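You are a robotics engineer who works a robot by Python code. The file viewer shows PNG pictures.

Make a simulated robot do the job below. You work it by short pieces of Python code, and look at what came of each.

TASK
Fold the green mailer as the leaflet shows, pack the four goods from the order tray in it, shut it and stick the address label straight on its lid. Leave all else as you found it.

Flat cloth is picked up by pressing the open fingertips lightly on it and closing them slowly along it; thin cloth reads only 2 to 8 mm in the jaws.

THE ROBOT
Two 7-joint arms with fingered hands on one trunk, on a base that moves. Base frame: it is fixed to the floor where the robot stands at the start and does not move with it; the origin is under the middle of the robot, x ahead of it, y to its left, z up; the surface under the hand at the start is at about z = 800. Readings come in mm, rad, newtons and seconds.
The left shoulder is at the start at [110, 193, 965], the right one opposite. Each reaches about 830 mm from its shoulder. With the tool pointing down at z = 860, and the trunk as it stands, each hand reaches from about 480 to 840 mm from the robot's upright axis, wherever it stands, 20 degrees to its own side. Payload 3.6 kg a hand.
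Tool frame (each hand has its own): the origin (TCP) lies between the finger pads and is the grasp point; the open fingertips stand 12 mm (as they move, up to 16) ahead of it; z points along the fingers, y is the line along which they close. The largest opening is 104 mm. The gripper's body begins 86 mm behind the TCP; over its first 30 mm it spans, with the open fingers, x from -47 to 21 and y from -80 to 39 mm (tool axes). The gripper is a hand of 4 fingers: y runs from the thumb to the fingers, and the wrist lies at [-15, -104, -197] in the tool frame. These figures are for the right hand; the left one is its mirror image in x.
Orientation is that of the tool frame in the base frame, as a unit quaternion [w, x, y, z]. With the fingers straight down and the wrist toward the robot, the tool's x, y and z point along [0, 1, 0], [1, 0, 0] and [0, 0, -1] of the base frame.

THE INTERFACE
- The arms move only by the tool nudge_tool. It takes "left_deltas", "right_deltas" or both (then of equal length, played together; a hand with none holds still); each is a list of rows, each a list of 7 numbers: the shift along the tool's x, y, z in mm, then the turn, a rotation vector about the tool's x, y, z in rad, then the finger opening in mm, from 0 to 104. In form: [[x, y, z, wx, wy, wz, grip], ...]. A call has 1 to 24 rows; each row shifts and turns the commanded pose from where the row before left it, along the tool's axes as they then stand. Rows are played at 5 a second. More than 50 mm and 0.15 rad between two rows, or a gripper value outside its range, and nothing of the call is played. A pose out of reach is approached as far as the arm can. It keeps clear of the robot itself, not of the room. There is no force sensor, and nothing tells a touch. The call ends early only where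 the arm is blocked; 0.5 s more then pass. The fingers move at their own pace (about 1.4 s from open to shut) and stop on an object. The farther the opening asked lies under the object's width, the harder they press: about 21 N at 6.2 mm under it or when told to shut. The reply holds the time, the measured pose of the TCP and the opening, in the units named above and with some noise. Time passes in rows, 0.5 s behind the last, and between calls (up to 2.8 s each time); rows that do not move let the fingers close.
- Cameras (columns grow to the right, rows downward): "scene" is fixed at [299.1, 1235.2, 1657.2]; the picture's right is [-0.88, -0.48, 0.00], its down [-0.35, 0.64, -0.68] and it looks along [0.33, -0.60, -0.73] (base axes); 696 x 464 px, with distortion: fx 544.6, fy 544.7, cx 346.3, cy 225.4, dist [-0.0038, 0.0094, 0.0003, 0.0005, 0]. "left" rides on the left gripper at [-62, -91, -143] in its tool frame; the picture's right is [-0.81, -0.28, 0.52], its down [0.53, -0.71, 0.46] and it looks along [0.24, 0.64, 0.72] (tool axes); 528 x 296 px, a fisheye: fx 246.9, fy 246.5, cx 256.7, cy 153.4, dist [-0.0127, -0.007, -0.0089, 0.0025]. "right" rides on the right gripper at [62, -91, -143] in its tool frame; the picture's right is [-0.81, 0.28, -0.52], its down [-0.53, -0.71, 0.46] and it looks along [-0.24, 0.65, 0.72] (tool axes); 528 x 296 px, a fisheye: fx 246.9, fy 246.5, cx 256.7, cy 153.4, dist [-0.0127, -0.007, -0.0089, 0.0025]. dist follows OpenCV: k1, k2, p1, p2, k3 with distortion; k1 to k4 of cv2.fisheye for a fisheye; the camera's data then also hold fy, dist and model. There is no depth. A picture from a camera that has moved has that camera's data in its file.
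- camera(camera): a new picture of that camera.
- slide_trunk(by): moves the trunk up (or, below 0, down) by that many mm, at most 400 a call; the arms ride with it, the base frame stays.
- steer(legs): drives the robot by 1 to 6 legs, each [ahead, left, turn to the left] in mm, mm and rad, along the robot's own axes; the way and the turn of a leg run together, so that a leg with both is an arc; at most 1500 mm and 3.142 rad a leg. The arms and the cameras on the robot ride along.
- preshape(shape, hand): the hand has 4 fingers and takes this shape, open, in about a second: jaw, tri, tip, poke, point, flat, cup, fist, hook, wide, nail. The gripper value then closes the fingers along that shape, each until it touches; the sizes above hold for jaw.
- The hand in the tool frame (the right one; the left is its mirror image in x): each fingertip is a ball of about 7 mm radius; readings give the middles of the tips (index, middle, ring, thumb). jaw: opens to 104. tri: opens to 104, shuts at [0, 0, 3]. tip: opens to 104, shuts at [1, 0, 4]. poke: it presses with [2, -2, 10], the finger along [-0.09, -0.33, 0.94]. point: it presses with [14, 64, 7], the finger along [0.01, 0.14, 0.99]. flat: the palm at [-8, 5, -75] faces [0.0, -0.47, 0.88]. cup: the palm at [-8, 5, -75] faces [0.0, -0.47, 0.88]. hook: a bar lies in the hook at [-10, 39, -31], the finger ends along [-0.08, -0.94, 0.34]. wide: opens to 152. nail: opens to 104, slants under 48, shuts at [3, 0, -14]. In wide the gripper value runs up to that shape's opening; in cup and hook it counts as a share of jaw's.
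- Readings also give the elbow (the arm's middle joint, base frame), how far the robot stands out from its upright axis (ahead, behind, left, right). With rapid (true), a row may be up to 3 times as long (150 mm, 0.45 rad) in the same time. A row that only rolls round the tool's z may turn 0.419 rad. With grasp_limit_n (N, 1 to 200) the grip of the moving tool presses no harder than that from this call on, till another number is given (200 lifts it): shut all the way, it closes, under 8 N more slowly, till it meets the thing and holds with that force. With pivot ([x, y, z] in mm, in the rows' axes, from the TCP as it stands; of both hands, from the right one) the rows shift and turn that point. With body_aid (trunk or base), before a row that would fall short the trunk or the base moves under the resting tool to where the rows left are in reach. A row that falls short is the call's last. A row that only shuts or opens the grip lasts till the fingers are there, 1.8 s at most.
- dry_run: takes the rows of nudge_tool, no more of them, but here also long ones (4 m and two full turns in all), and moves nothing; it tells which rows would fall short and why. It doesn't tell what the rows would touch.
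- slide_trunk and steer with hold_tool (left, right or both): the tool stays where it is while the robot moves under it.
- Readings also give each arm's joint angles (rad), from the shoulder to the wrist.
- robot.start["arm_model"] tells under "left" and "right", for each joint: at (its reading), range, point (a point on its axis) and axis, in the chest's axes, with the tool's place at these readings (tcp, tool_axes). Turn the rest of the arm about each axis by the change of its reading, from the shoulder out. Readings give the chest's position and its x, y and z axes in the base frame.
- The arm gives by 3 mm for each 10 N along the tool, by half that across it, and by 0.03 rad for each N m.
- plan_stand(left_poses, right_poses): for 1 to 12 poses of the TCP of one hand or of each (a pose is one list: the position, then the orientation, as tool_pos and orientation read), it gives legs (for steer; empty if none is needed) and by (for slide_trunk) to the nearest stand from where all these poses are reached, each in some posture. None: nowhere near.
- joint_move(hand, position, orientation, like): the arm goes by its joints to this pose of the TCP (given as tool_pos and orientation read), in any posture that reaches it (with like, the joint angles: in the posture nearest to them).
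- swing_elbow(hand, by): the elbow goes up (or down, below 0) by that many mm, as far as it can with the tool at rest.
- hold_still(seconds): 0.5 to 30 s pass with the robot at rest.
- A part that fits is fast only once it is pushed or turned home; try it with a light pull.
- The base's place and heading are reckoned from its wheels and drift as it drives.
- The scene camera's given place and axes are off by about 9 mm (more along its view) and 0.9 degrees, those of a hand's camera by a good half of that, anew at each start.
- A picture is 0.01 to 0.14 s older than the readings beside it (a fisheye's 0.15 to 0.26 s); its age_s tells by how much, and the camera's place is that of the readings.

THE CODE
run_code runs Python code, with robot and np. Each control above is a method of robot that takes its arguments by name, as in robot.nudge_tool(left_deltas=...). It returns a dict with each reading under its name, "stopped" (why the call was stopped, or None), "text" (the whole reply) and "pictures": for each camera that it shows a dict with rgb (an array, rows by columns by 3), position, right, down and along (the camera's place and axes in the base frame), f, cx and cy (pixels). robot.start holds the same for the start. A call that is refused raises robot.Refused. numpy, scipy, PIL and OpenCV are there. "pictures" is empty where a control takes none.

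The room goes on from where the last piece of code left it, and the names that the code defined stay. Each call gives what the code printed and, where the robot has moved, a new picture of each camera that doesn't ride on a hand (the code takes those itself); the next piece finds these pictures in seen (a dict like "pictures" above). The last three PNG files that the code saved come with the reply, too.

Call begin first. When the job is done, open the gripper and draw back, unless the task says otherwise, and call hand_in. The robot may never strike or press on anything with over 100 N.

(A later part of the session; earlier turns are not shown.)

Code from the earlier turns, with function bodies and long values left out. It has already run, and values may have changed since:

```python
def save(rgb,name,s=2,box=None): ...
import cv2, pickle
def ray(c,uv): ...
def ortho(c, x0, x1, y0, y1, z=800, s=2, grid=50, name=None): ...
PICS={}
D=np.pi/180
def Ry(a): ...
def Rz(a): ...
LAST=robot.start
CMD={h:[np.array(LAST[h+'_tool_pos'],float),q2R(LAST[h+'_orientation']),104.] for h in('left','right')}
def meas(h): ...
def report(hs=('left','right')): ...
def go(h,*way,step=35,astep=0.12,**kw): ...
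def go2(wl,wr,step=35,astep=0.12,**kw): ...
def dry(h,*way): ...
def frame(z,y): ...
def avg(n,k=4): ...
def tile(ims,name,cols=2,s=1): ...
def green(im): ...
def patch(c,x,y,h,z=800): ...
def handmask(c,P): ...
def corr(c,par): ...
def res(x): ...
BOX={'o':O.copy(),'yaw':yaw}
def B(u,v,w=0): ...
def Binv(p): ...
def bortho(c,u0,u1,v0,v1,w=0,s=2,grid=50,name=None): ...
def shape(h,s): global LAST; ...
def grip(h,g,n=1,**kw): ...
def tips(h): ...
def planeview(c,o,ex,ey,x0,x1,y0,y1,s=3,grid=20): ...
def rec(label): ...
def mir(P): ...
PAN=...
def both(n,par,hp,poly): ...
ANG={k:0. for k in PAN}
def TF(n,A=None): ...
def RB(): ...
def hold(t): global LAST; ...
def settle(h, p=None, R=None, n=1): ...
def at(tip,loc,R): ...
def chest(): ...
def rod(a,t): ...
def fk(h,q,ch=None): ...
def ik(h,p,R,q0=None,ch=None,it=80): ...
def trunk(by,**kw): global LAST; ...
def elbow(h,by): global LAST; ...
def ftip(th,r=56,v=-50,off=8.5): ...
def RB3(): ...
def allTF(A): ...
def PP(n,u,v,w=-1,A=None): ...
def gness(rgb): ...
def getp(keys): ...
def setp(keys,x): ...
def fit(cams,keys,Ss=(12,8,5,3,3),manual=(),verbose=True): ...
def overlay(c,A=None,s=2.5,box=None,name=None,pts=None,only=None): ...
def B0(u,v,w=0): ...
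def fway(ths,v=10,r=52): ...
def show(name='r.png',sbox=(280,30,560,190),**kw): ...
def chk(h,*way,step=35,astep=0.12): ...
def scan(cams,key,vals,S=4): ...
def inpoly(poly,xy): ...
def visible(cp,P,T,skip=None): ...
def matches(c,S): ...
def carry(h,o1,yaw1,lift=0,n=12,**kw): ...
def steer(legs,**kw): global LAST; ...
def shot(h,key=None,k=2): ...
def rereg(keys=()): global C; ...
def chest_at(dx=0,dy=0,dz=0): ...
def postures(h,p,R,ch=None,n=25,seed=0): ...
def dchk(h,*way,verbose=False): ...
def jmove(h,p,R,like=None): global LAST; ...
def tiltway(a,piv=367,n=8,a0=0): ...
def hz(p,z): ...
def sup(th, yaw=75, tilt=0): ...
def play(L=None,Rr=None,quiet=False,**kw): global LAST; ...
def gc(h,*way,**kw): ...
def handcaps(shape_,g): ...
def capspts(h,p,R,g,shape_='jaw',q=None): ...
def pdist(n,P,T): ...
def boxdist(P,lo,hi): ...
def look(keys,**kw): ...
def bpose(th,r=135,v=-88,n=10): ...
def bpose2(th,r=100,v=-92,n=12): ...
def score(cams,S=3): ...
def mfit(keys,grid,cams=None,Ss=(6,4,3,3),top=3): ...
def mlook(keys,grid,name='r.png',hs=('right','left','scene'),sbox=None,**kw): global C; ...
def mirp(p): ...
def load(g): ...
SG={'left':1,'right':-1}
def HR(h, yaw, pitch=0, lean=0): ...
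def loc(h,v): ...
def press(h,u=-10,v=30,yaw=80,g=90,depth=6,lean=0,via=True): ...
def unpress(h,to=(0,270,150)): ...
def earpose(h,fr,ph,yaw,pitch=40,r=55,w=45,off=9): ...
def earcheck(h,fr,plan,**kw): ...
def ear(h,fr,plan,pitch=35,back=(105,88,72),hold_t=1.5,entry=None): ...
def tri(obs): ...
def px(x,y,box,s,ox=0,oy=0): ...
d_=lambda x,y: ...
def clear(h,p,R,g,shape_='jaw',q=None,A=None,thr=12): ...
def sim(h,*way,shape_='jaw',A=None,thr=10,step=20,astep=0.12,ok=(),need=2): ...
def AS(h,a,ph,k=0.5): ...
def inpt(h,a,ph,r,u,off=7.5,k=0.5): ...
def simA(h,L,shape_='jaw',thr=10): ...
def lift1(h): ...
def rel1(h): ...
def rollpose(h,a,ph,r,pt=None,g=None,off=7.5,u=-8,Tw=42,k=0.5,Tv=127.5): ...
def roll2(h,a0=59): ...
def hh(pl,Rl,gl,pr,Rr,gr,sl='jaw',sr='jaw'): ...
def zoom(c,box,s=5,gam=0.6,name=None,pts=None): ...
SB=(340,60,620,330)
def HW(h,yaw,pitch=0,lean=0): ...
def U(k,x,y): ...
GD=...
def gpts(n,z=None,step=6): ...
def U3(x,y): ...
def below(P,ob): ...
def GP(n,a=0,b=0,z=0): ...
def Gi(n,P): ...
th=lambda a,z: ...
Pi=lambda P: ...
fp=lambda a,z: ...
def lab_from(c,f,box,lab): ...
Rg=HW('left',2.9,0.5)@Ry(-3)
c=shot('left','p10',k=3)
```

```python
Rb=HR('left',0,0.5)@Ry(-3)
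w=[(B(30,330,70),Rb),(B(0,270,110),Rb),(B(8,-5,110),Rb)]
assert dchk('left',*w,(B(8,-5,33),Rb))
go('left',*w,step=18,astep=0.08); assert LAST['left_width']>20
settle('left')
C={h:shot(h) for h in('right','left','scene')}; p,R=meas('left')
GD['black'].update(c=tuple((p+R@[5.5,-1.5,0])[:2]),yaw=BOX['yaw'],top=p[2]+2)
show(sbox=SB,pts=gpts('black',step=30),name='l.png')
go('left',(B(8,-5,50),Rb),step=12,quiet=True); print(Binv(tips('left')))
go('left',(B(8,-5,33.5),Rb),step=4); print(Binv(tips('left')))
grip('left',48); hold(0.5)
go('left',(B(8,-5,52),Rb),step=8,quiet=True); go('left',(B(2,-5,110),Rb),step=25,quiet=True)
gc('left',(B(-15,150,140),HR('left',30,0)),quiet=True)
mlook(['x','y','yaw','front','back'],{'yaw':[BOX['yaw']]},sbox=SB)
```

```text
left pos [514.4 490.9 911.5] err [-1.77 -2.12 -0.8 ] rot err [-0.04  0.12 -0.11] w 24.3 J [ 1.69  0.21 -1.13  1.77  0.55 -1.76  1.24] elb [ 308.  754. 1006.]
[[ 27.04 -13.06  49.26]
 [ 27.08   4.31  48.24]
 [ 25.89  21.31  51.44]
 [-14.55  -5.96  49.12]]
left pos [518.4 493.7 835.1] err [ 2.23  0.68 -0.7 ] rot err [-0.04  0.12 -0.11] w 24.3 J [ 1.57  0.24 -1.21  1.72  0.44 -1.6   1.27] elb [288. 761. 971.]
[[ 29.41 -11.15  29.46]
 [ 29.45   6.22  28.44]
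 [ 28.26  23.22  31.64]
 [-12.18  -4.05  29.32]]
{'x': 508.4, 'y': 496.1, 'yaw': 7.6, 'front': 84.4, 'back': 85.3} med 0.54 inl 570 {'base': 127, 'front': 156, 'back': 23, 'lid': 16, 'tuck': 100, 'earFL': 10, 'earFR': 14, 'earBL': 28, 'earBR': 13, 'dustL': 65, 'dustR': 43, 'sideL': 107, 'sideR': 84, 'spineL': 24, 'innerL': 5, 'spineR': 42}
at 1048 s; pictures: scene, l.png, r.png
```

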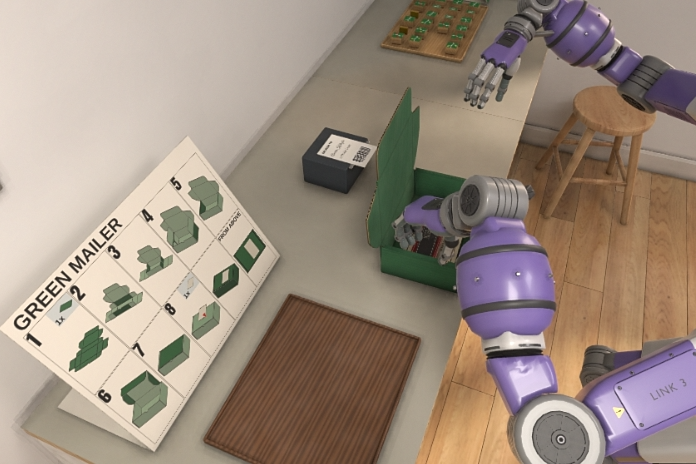

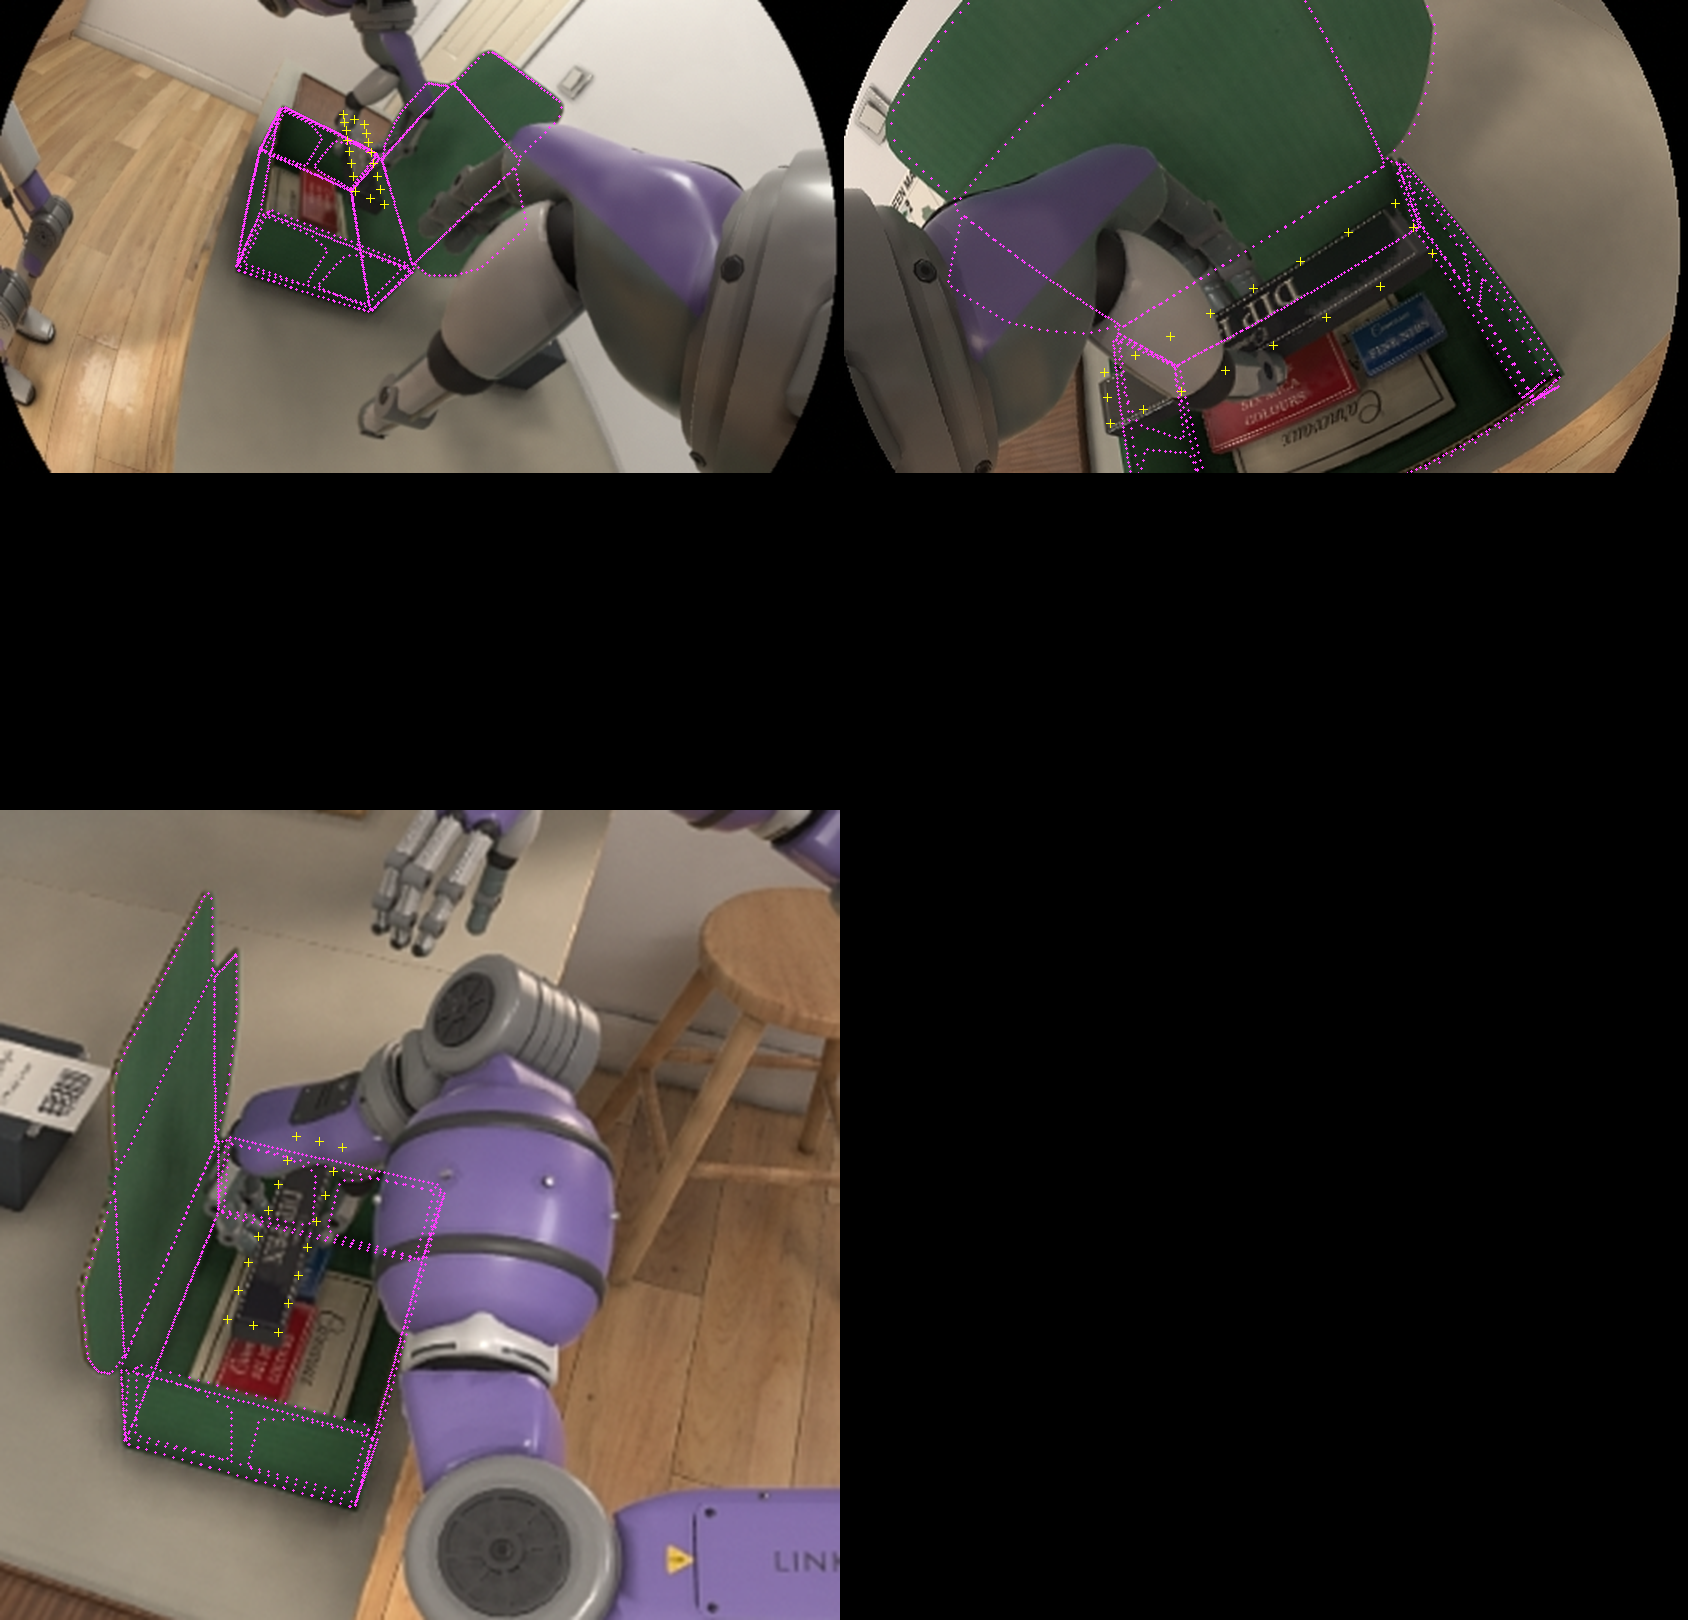

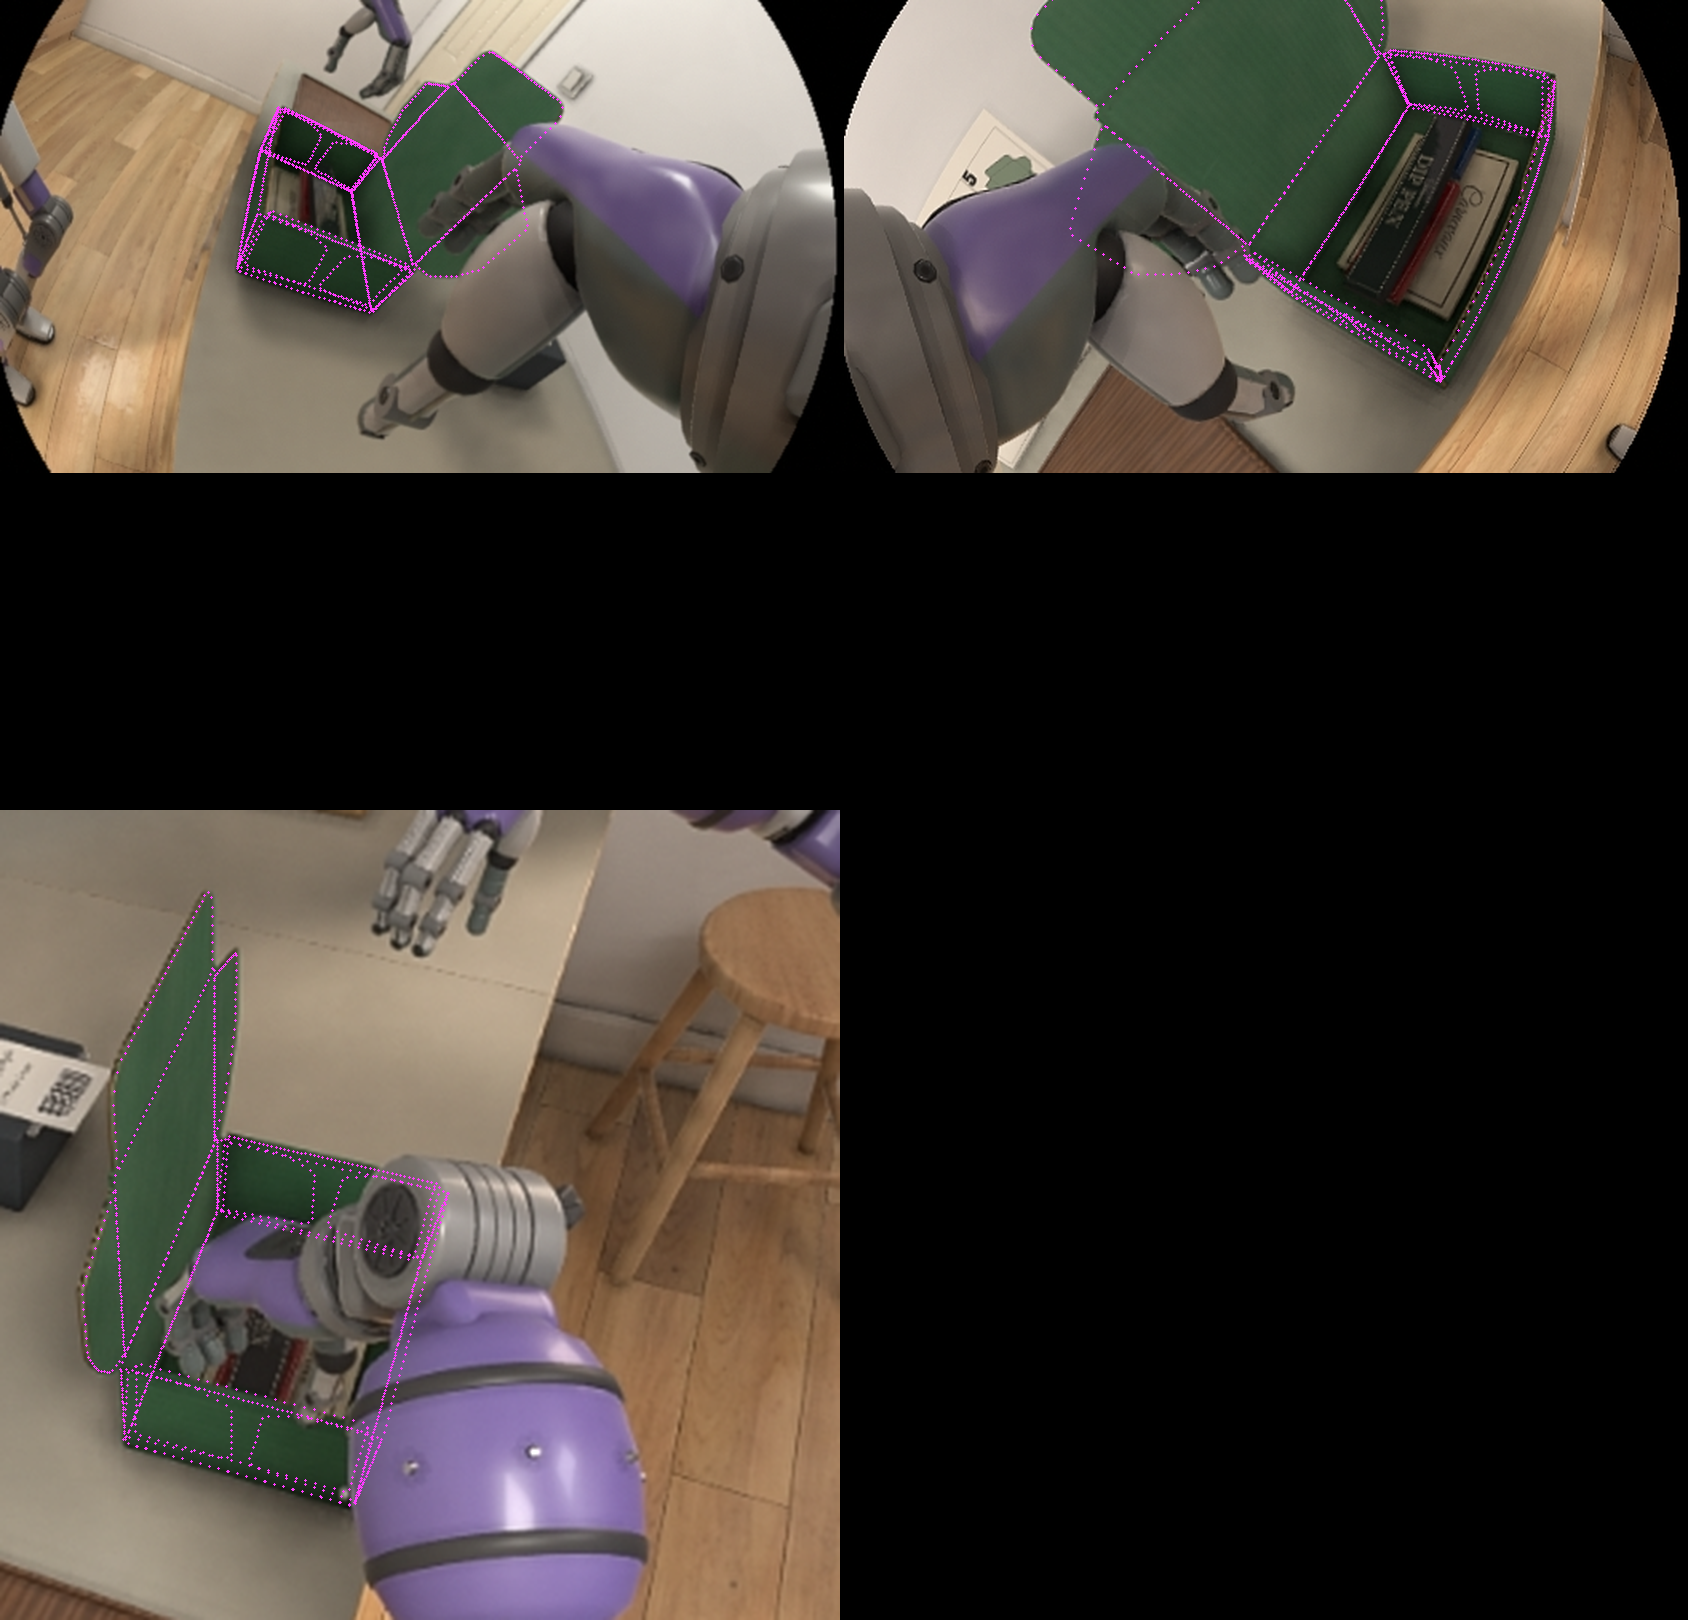

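```python
ANG['front']=87
for h in('left','right'):
    s=SG[h]; Rq=HR(h,88,0)
    w=[(B(-12,s*150,135),HR(h,75,0),34),(B(-10,s*116,100),Rq,34)]; sim(h,*w); assert dchk(h,*w,(B(-10,s*116,58),Rq)); go(h,*w,quiet=True); settle(h)
for h in('left','right'):
    s=SG[h]; go(h,(B(-10,s*116,58),HR(h,88,0)),step=14,quiet=True); print(Binv(tips(h)))
C={h:shot(h) for h in('right','left','scene')}; show(sbox=SB,name='l.png',only=[])
```

```text
left clear {}
right clear {}
[[-15.61  91.31  52.28]
 [  2.96  92.22  52.67]
 [ 18.13  89.91  56.62]
 [-10.43 140.1   52.79]]
[[ -16.74  -91.92   53.8 ]
 [  -0.57  -93.16   53.8 ]
 [  15.35  -92.69   56.8 ]
 [ -12.75 -140.89   54.6 ]]
at 1055 s; pictures: scene, l.png
```

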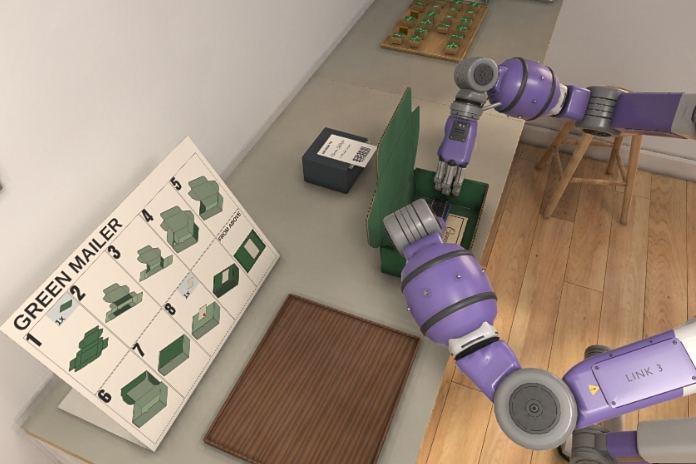

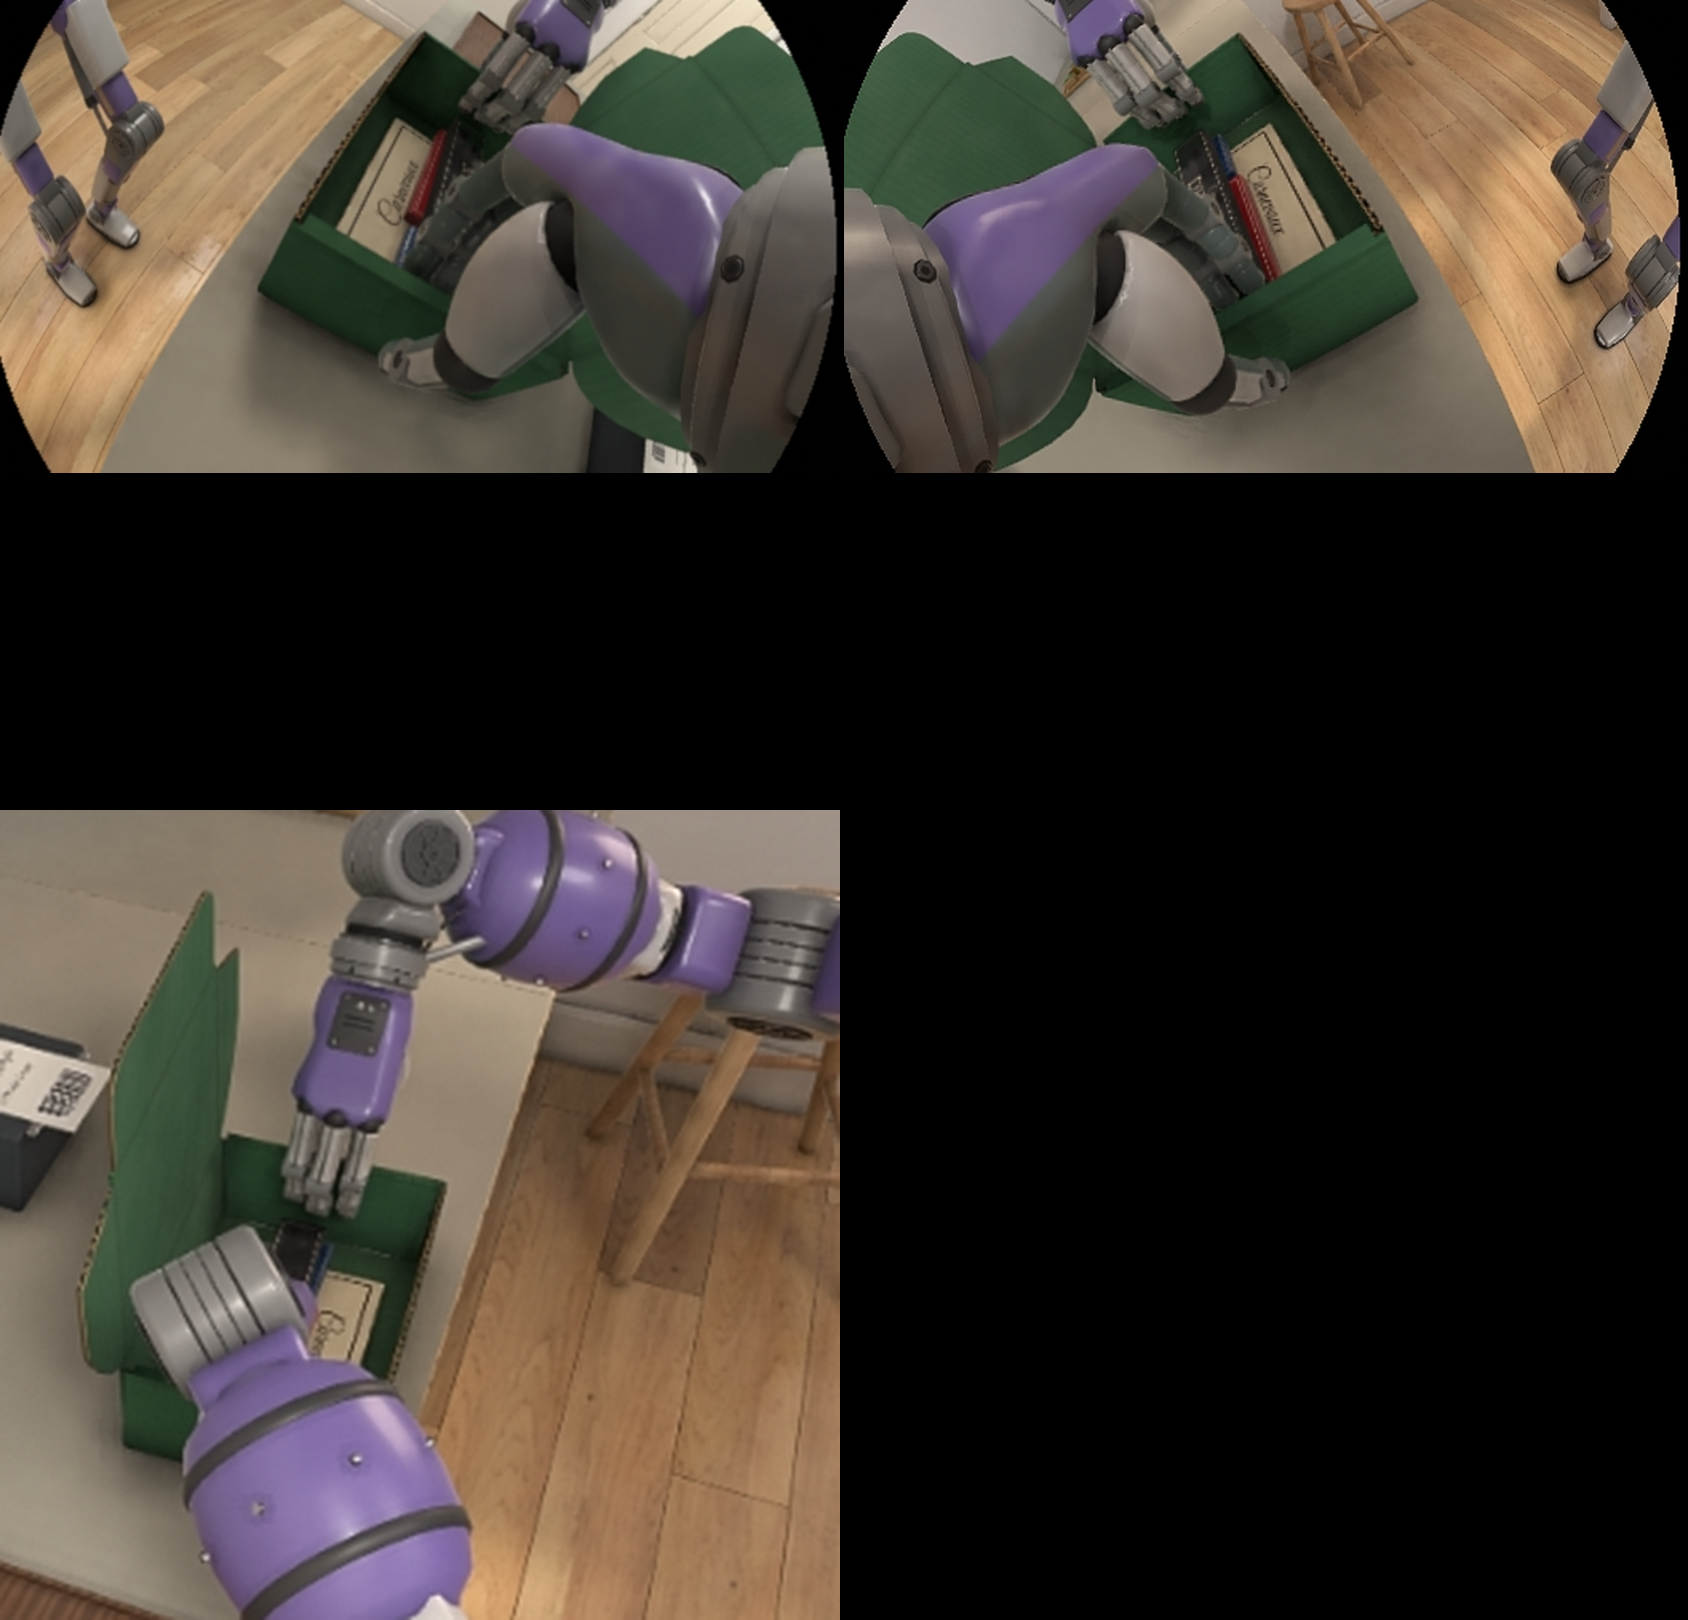

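```python
go2([(None,None,0)],[(None,None,0)],grasp_limit_n=10); hold(0.5)
m0=(meas('left')[0]+meas('right')[0])/2; d0=meas('left')[0]-meas('right')[0]; rel=Binv(m0)
steer([[2,-315,0]])
m1=(meas('left')[0]+meas('right')[0])/2; d1=meas('left')[0]-meas('right')[0]
BOX['yaw']+=(np.arctan2(d1[1],d1[0])-np.arctan2(d0[1],d0[0]))/D; BOX['o'][:2]=(m1-RB()@rel)[:2]
go2([(None,None,36)],[(None,None,36)],grasp_limit_n=200,quiet=True); hold(0.5)
go2([(CMD['left'][0]+[0,0,55],None)],[(CMD['right'][0]+[0,0,55],None)],step=15,quiet=True)
for h in('left','right'): gc(h,(B(-40,SG[h]*200,170),HR(h,65,10),60),quiet=True)
SB=(330,10,610,280)
mlook(['x','y','yaw','front','back'],{'yaw':[6,7.6,9]},sbox=SB)
```

```text
left pos [484.2 608.1 859.1] err [ 1.05 -1.66 -1.2 ] rot err [ 0.26 -0.32 -0.33] w 4.3 J [ 1.56  0.61 -0.95  1.59  1.53 -1.34 -0.73] elb [249. 868. 994.]
right pos [511.5 379.7 859.6] err [-2.39 -0.11 -0.7 ] rot err [0.23 0.01 0.23] w 9.1 J [ 1.4   0.63 -0.6   1.49  1.5  -1.61 -1.  ] elb [292. 152. 969.]
steer None [-3.5, 173.7, 0.096]
{'x': 540.7, 'y': 181.1, 'yaw': 8.4, 'front': 87.4, 'back': 86.1} med 1.1 inl 464 {'base': 163, 'front': 183, 'back': 31, 'lid': 19, 'tuck': 133, 'earFL': 27, 'earFR': 12, 'earBL': 23, 'earBR': 12, 'dustL': 64, 'dustR': 56, 'sideL': 119, 'sideR': 88, 'spineL': 24, 'spineR': 39}
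at 1066 s; pictures: scene, r.png
```

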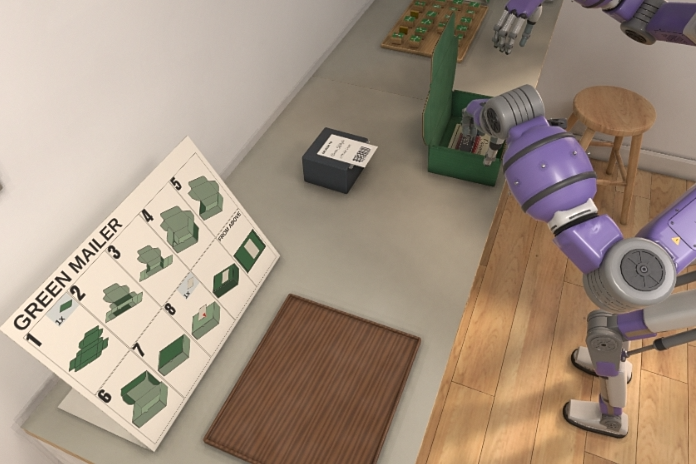

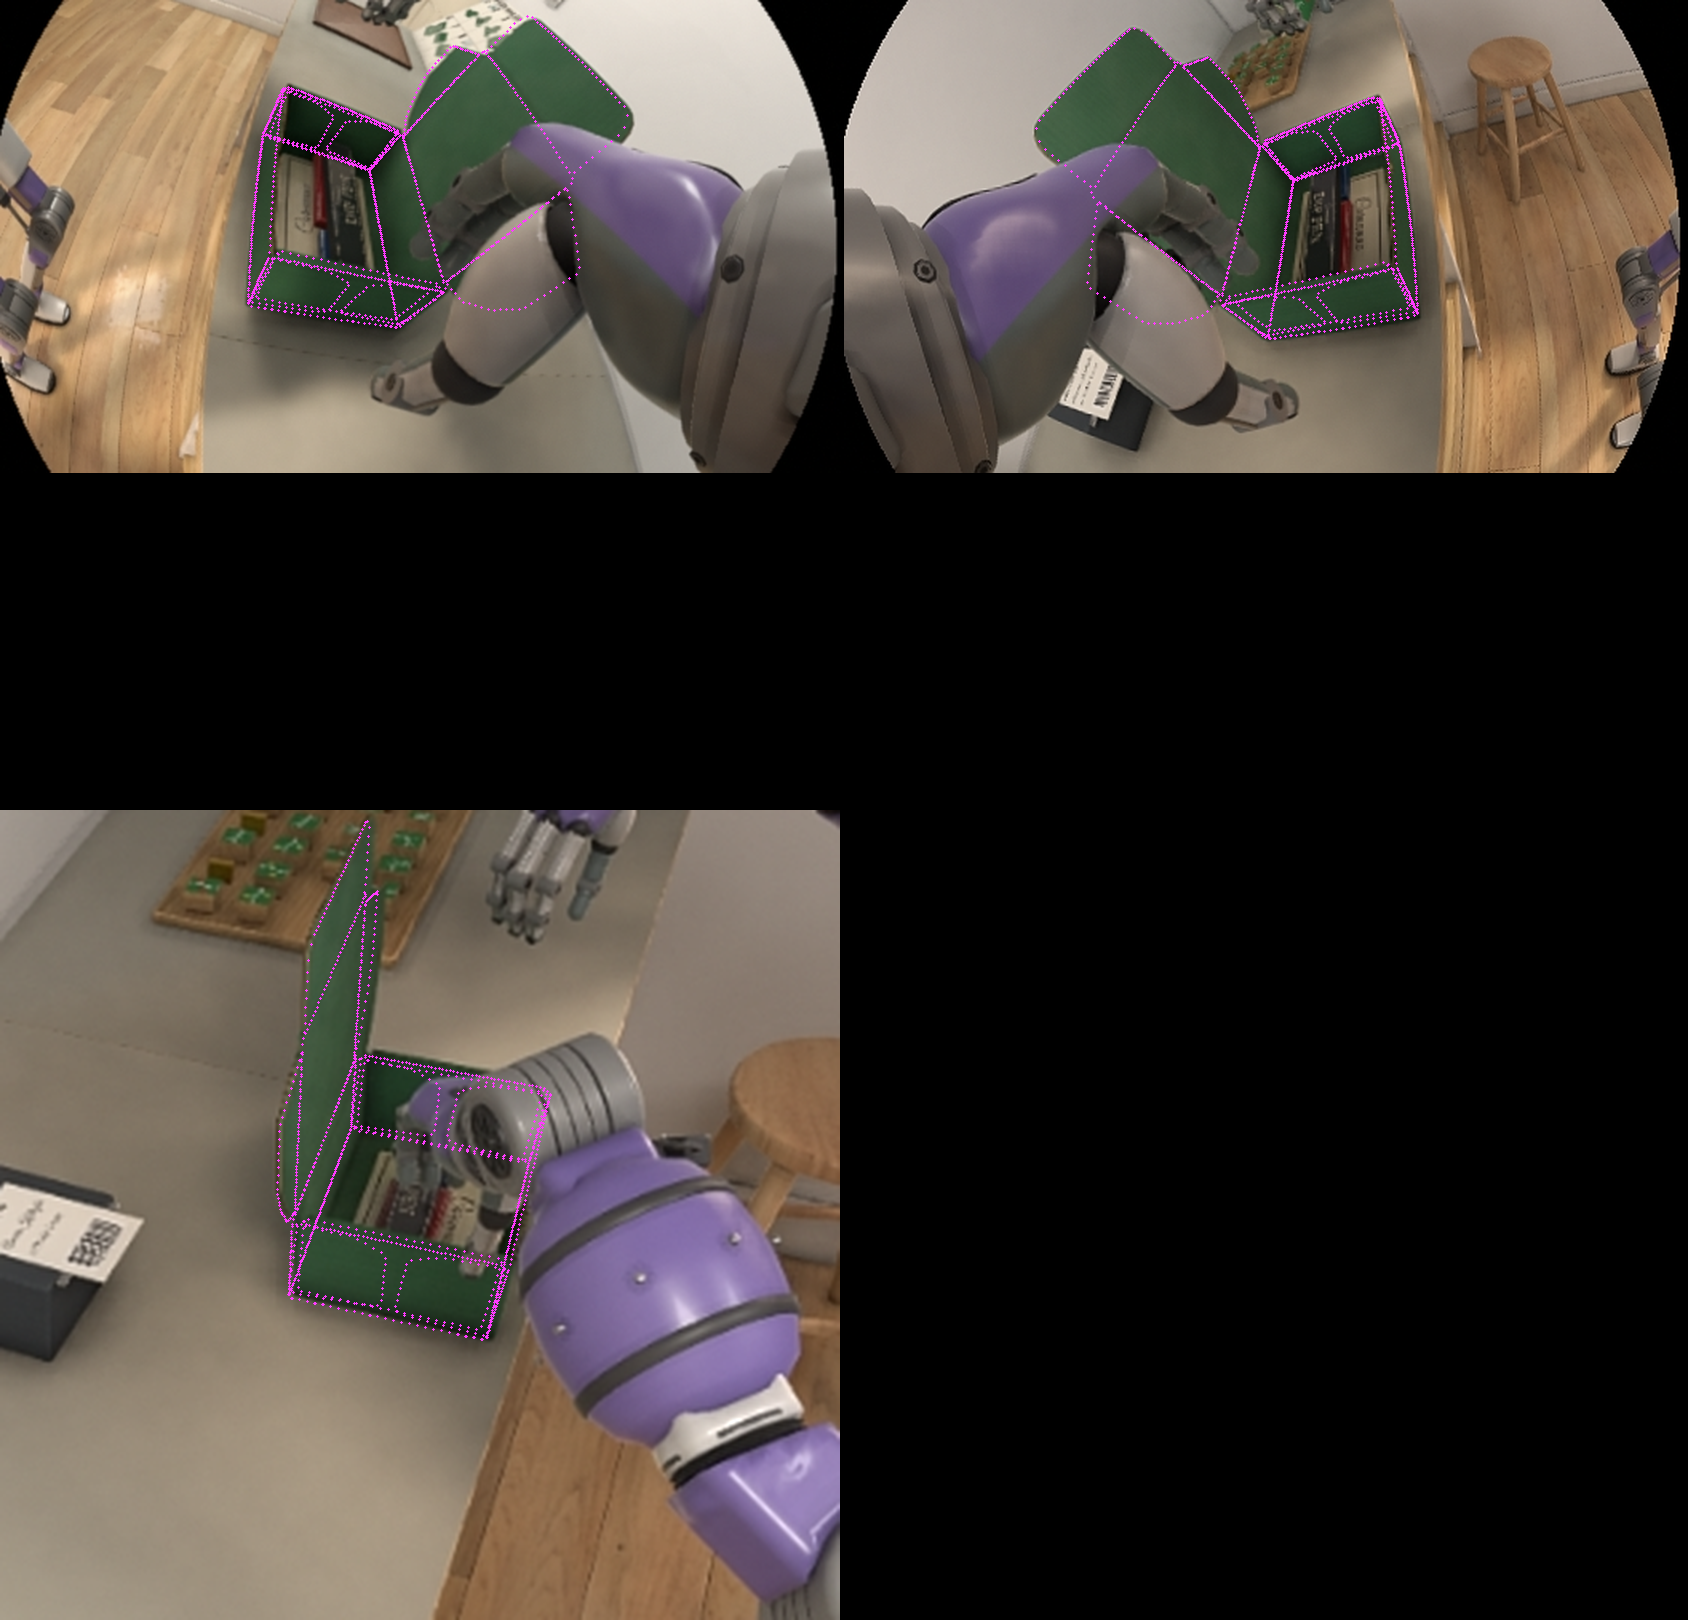

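```python
print(PAN)
C={h:shot(h) for h in('right','left','scene')}
show('r.png',SB)
save(C['scene'],'s.png') if False else None
print({k:LAST[k] for k in LAST if k not in('text','pictures')})
```

```text
{'base': (None, None, None, [(-77, -118), (77, -118), (77, 118), (-77, 118)]), 'front': ('base', (-77, 0), (0, 1), [(-77, -116), (-77, 116), (-149.5, 116), (-149.5, -116)]), 'back': ('base', (77, 0), (0, -1), [(77, -116), (150, -116), (150, 116), (77, 116)]), 'lid': ('back', (150, 0), (0, -1), [(150, -108), (300.5, -108), (300.5, 108), (150, 108)]), 'tuck': ('lid', (300.5, 0), (0, -1), [(300.5, -102), (352, -102), (362, -98), (367.5, -88), (367.5, 88), (362, 98), (352, 102), (300.5, 102)]), 'earFL': ('front', (0, 116), (1, 0), [(-79.5, 116), (-79.5, 183), (-83, 188), (-132, 188), (-143, 165), (-147, 116)]), 'earFR': ('front', (0, -116), (-1, 0), [(-147, -116), (-143, -165), (-132, -188), (-83, -188), (-79.5, -183), (-79.5, -116)]), 'earBL': ('back', (0, 116), (1, 0), [(80.5, 116), (148, 116), (144.5, 163), (132, 188), (84, 188), (80.5, 183)]), 'earBR': ('back', (0, -116), (-1, 0), [(80.5, -183), (84, -188), (132, -188), (144.5, -163), (148, -116), (80.5, -116)]), 'dustL': ('lid', (0, 108), (1, 0), [(153, 108), (293, 108), (271, 171), (217, 171), (190, 157), (163, 134)]), 'dustR': ('lid', (0, -108), (-1, 0), [(163, -134), (190, -157), (217, -171), (271, -171), (293, -108), (153, -108)]), 'sideL': ('base', (0, 118), (1, 0), [(-77.5, 118), (77.5, 118), (77.5, 192), (-77.5, 192)]), 'sideR': ('base', (0, -118), (-1, 0), [(-77.5, -192), (77.5, -192), (77.5, -118), (-77.5, -118)]), 'spineL': ('sideL', (0, 192), (1, 0), [(-74, 192), (74, 192), (74, 199), (-74, 199)]), 'spineR': ('sideR', (0, -192), (-1, 0), [(-74, -199), (74, -199), (74, -192), (-74, -192)]), 'innerL': ('spineL',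 (0, 199), (1, 0), [(-74, 199), (74, 199), (71.5, 270), (-71.5, 270)]), 'innerR': ('spineR', (0, -199), (-1, 0), [(-71.5, -270), (71.5, -270), (74, -199), (-74, -199)])}
{'stopped': None, 'time': 1066.3, 'left_tool_pos': [472.3, 376.7, 972.3], 'left_orientation': [0.084, 0.956, 0.282, 0.023], 'left_width': 58.8, 'left_shape': 'jaw', 'left_fingertips': [[-6.1, 35.8, 4.6], [10.4, 37.3, 3.7], [27.9, 38.2, -0.5], [-0.5, -38.1, 2.7]], 'left_joint angles': [1.48, 1.026, -0.679, 1.979, 1.651, -1.204, -0.318], 'left_elbow': [189.0, 642.3, 1035.9], 'right_tool_pos': [528.3, -21.6, 972.7], 'right_orientation': [0.014, 0.149, 0.985, 0.087], 'right_width': 57.8, 'right_shape': 'jaw', 'right_fingertips': [[5.8, 36.1, 3.7], [-10.7, 37.4, 4.4], [-28.1, 36.9, 0.6], [1.2, -38.0, 3.1]], 'right_joint angles': [1.279, 0.923, -0.26, 1.724, 1.686, -1.541, -0.663], 'right_elbow': [270.1, -241.9, 997.1], "right joints allow a turn about the tool's z of": [3.665, -2.443], 'trunk travel left (down, up)': [-356.0, 180.0], 'robot x, y, heading': [-3.5, 174.1, 0.096], 'stands out': [567.0, 272.0, 528.0, 511.0], 'chest position': [58.7, 178.7, 1134.0], 'chest axes': [[0.8506, 0.0844, -0.519], [-0.0988, 0.9951, -0.0001], [0.5165, 0.0513, 0.8547]]}
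at 1066 s; pictures: r.png
```

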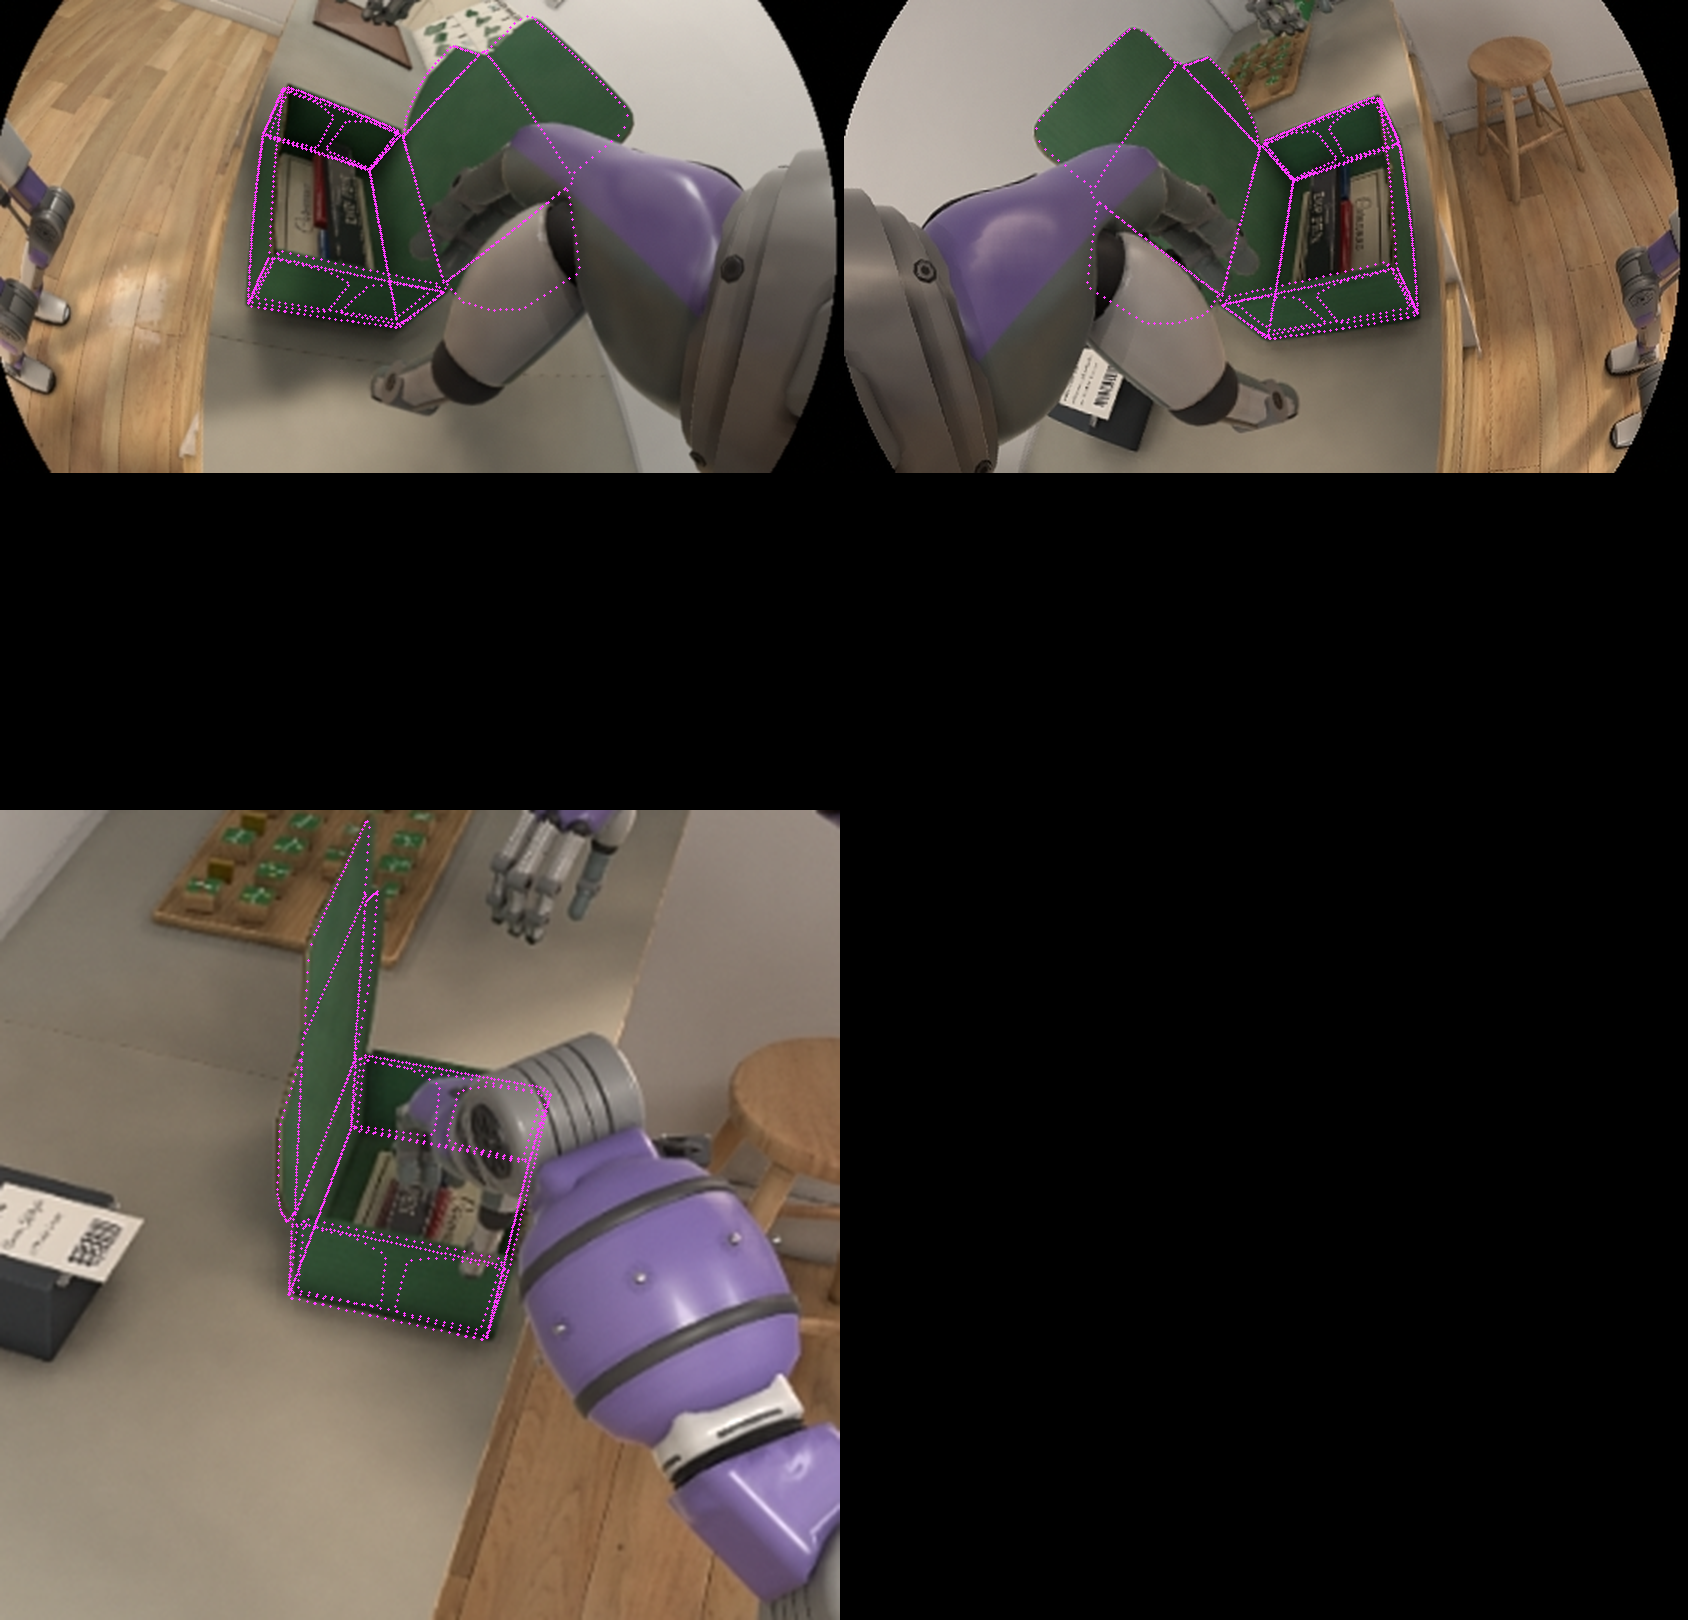

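```python
wl=[(B(-110,235,190),HR('left',70,15),60)]; wr=[(B(-110,-235,190),HR('right',70,15),60)]
print(dchk('left',*wl),dchk('right',*wr))
go2(wl,wr)
steer([[90,-46,0.04]])
print(Binv(meas('left')[0]),Binv(meas('right')[0]))
rereg(['front','back','lid']); show('r.png',SB); print(BOX,ANG)
bx,by,bh=LAST['robot x, y, heading']; print((BOX['o']-[bx,by,0])@Rz(bh/D))
```

```text
True True
left pos [397.  400.8 991.8] err [-0.62  3.26 -0.5 ] rot err [-0.02 -0.12  0.01] w 58.8 J [ 1.23  1.36 -0.48  2.18  1.97 -1.02 -0.52] elb [  95.  679. 1080.]
right pos [468.1 -66.3 991.5] err [ 1.95  1.14 -0.8 ] rot err [ 0.35 -0.15  0.14] w 57.8 J [ 1.    1.08  0.03  1.82  1.95 -1.56 -0.8 ] elb [ 208. -274. 1003.]
steer None [94.5, 140.8, 0.137]
[-26.79 208.55 188.8 ] [  -6.69 -264.84  186.5 ]
{'x': 539.4, 'y': 176.4, 'yaw': 8.2} med 0.63 inl 193 {'base': 35, 'front': 21, 'back': 12, 'lid': 12, 'tuck': 45, 'earFL': 14, 'earBL': 12, 'dustL': 30, 'dustR': 25, 'sideL': 49, 'sideR': 6, 'spineR': 5}
{'x': 541.3, 'y': 182.0, 'yaw': 7.9, 'front': 87.5, 'back': 83.9, 'lid': 1.5} med 0.74 inl 426 {'base': 106, 'front': 101, 'back': 22, 'lid': 6, 'tuck': 83, 'earFL': 11, 'earFR': 23, 'earBL': 12, 'earBR': 12, 'dustL': 39, 'dustR': 44, 'sideL': 70, 'sideR': 73, 'spineR': 25, 'spineL': 25}
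{'o': array([541.28, 181.95, 802.3 ]), 'yaw': 7.917699156022952, 'tilt': array([0., 0.])} {'base': 0.0, 'front': 87.4754945572546, 'back': 83.87962106734726, 'lid': 1.5145502167884735, 'tuck': 0, 'earFL': 90, 'earFR': 90, 'earBL': 90, 'earBR': 90, 'dustL': 0, 'dustR': -1.3603918762771592, 'sideL': 90, 'sideR': 90, 'spineL': 90, 'spineR': 90, 'innerL': 90, 'innerR': 90}
[448.21 -20.25 802.3 ]
at 1069 s; pictures: scene, r.png
```

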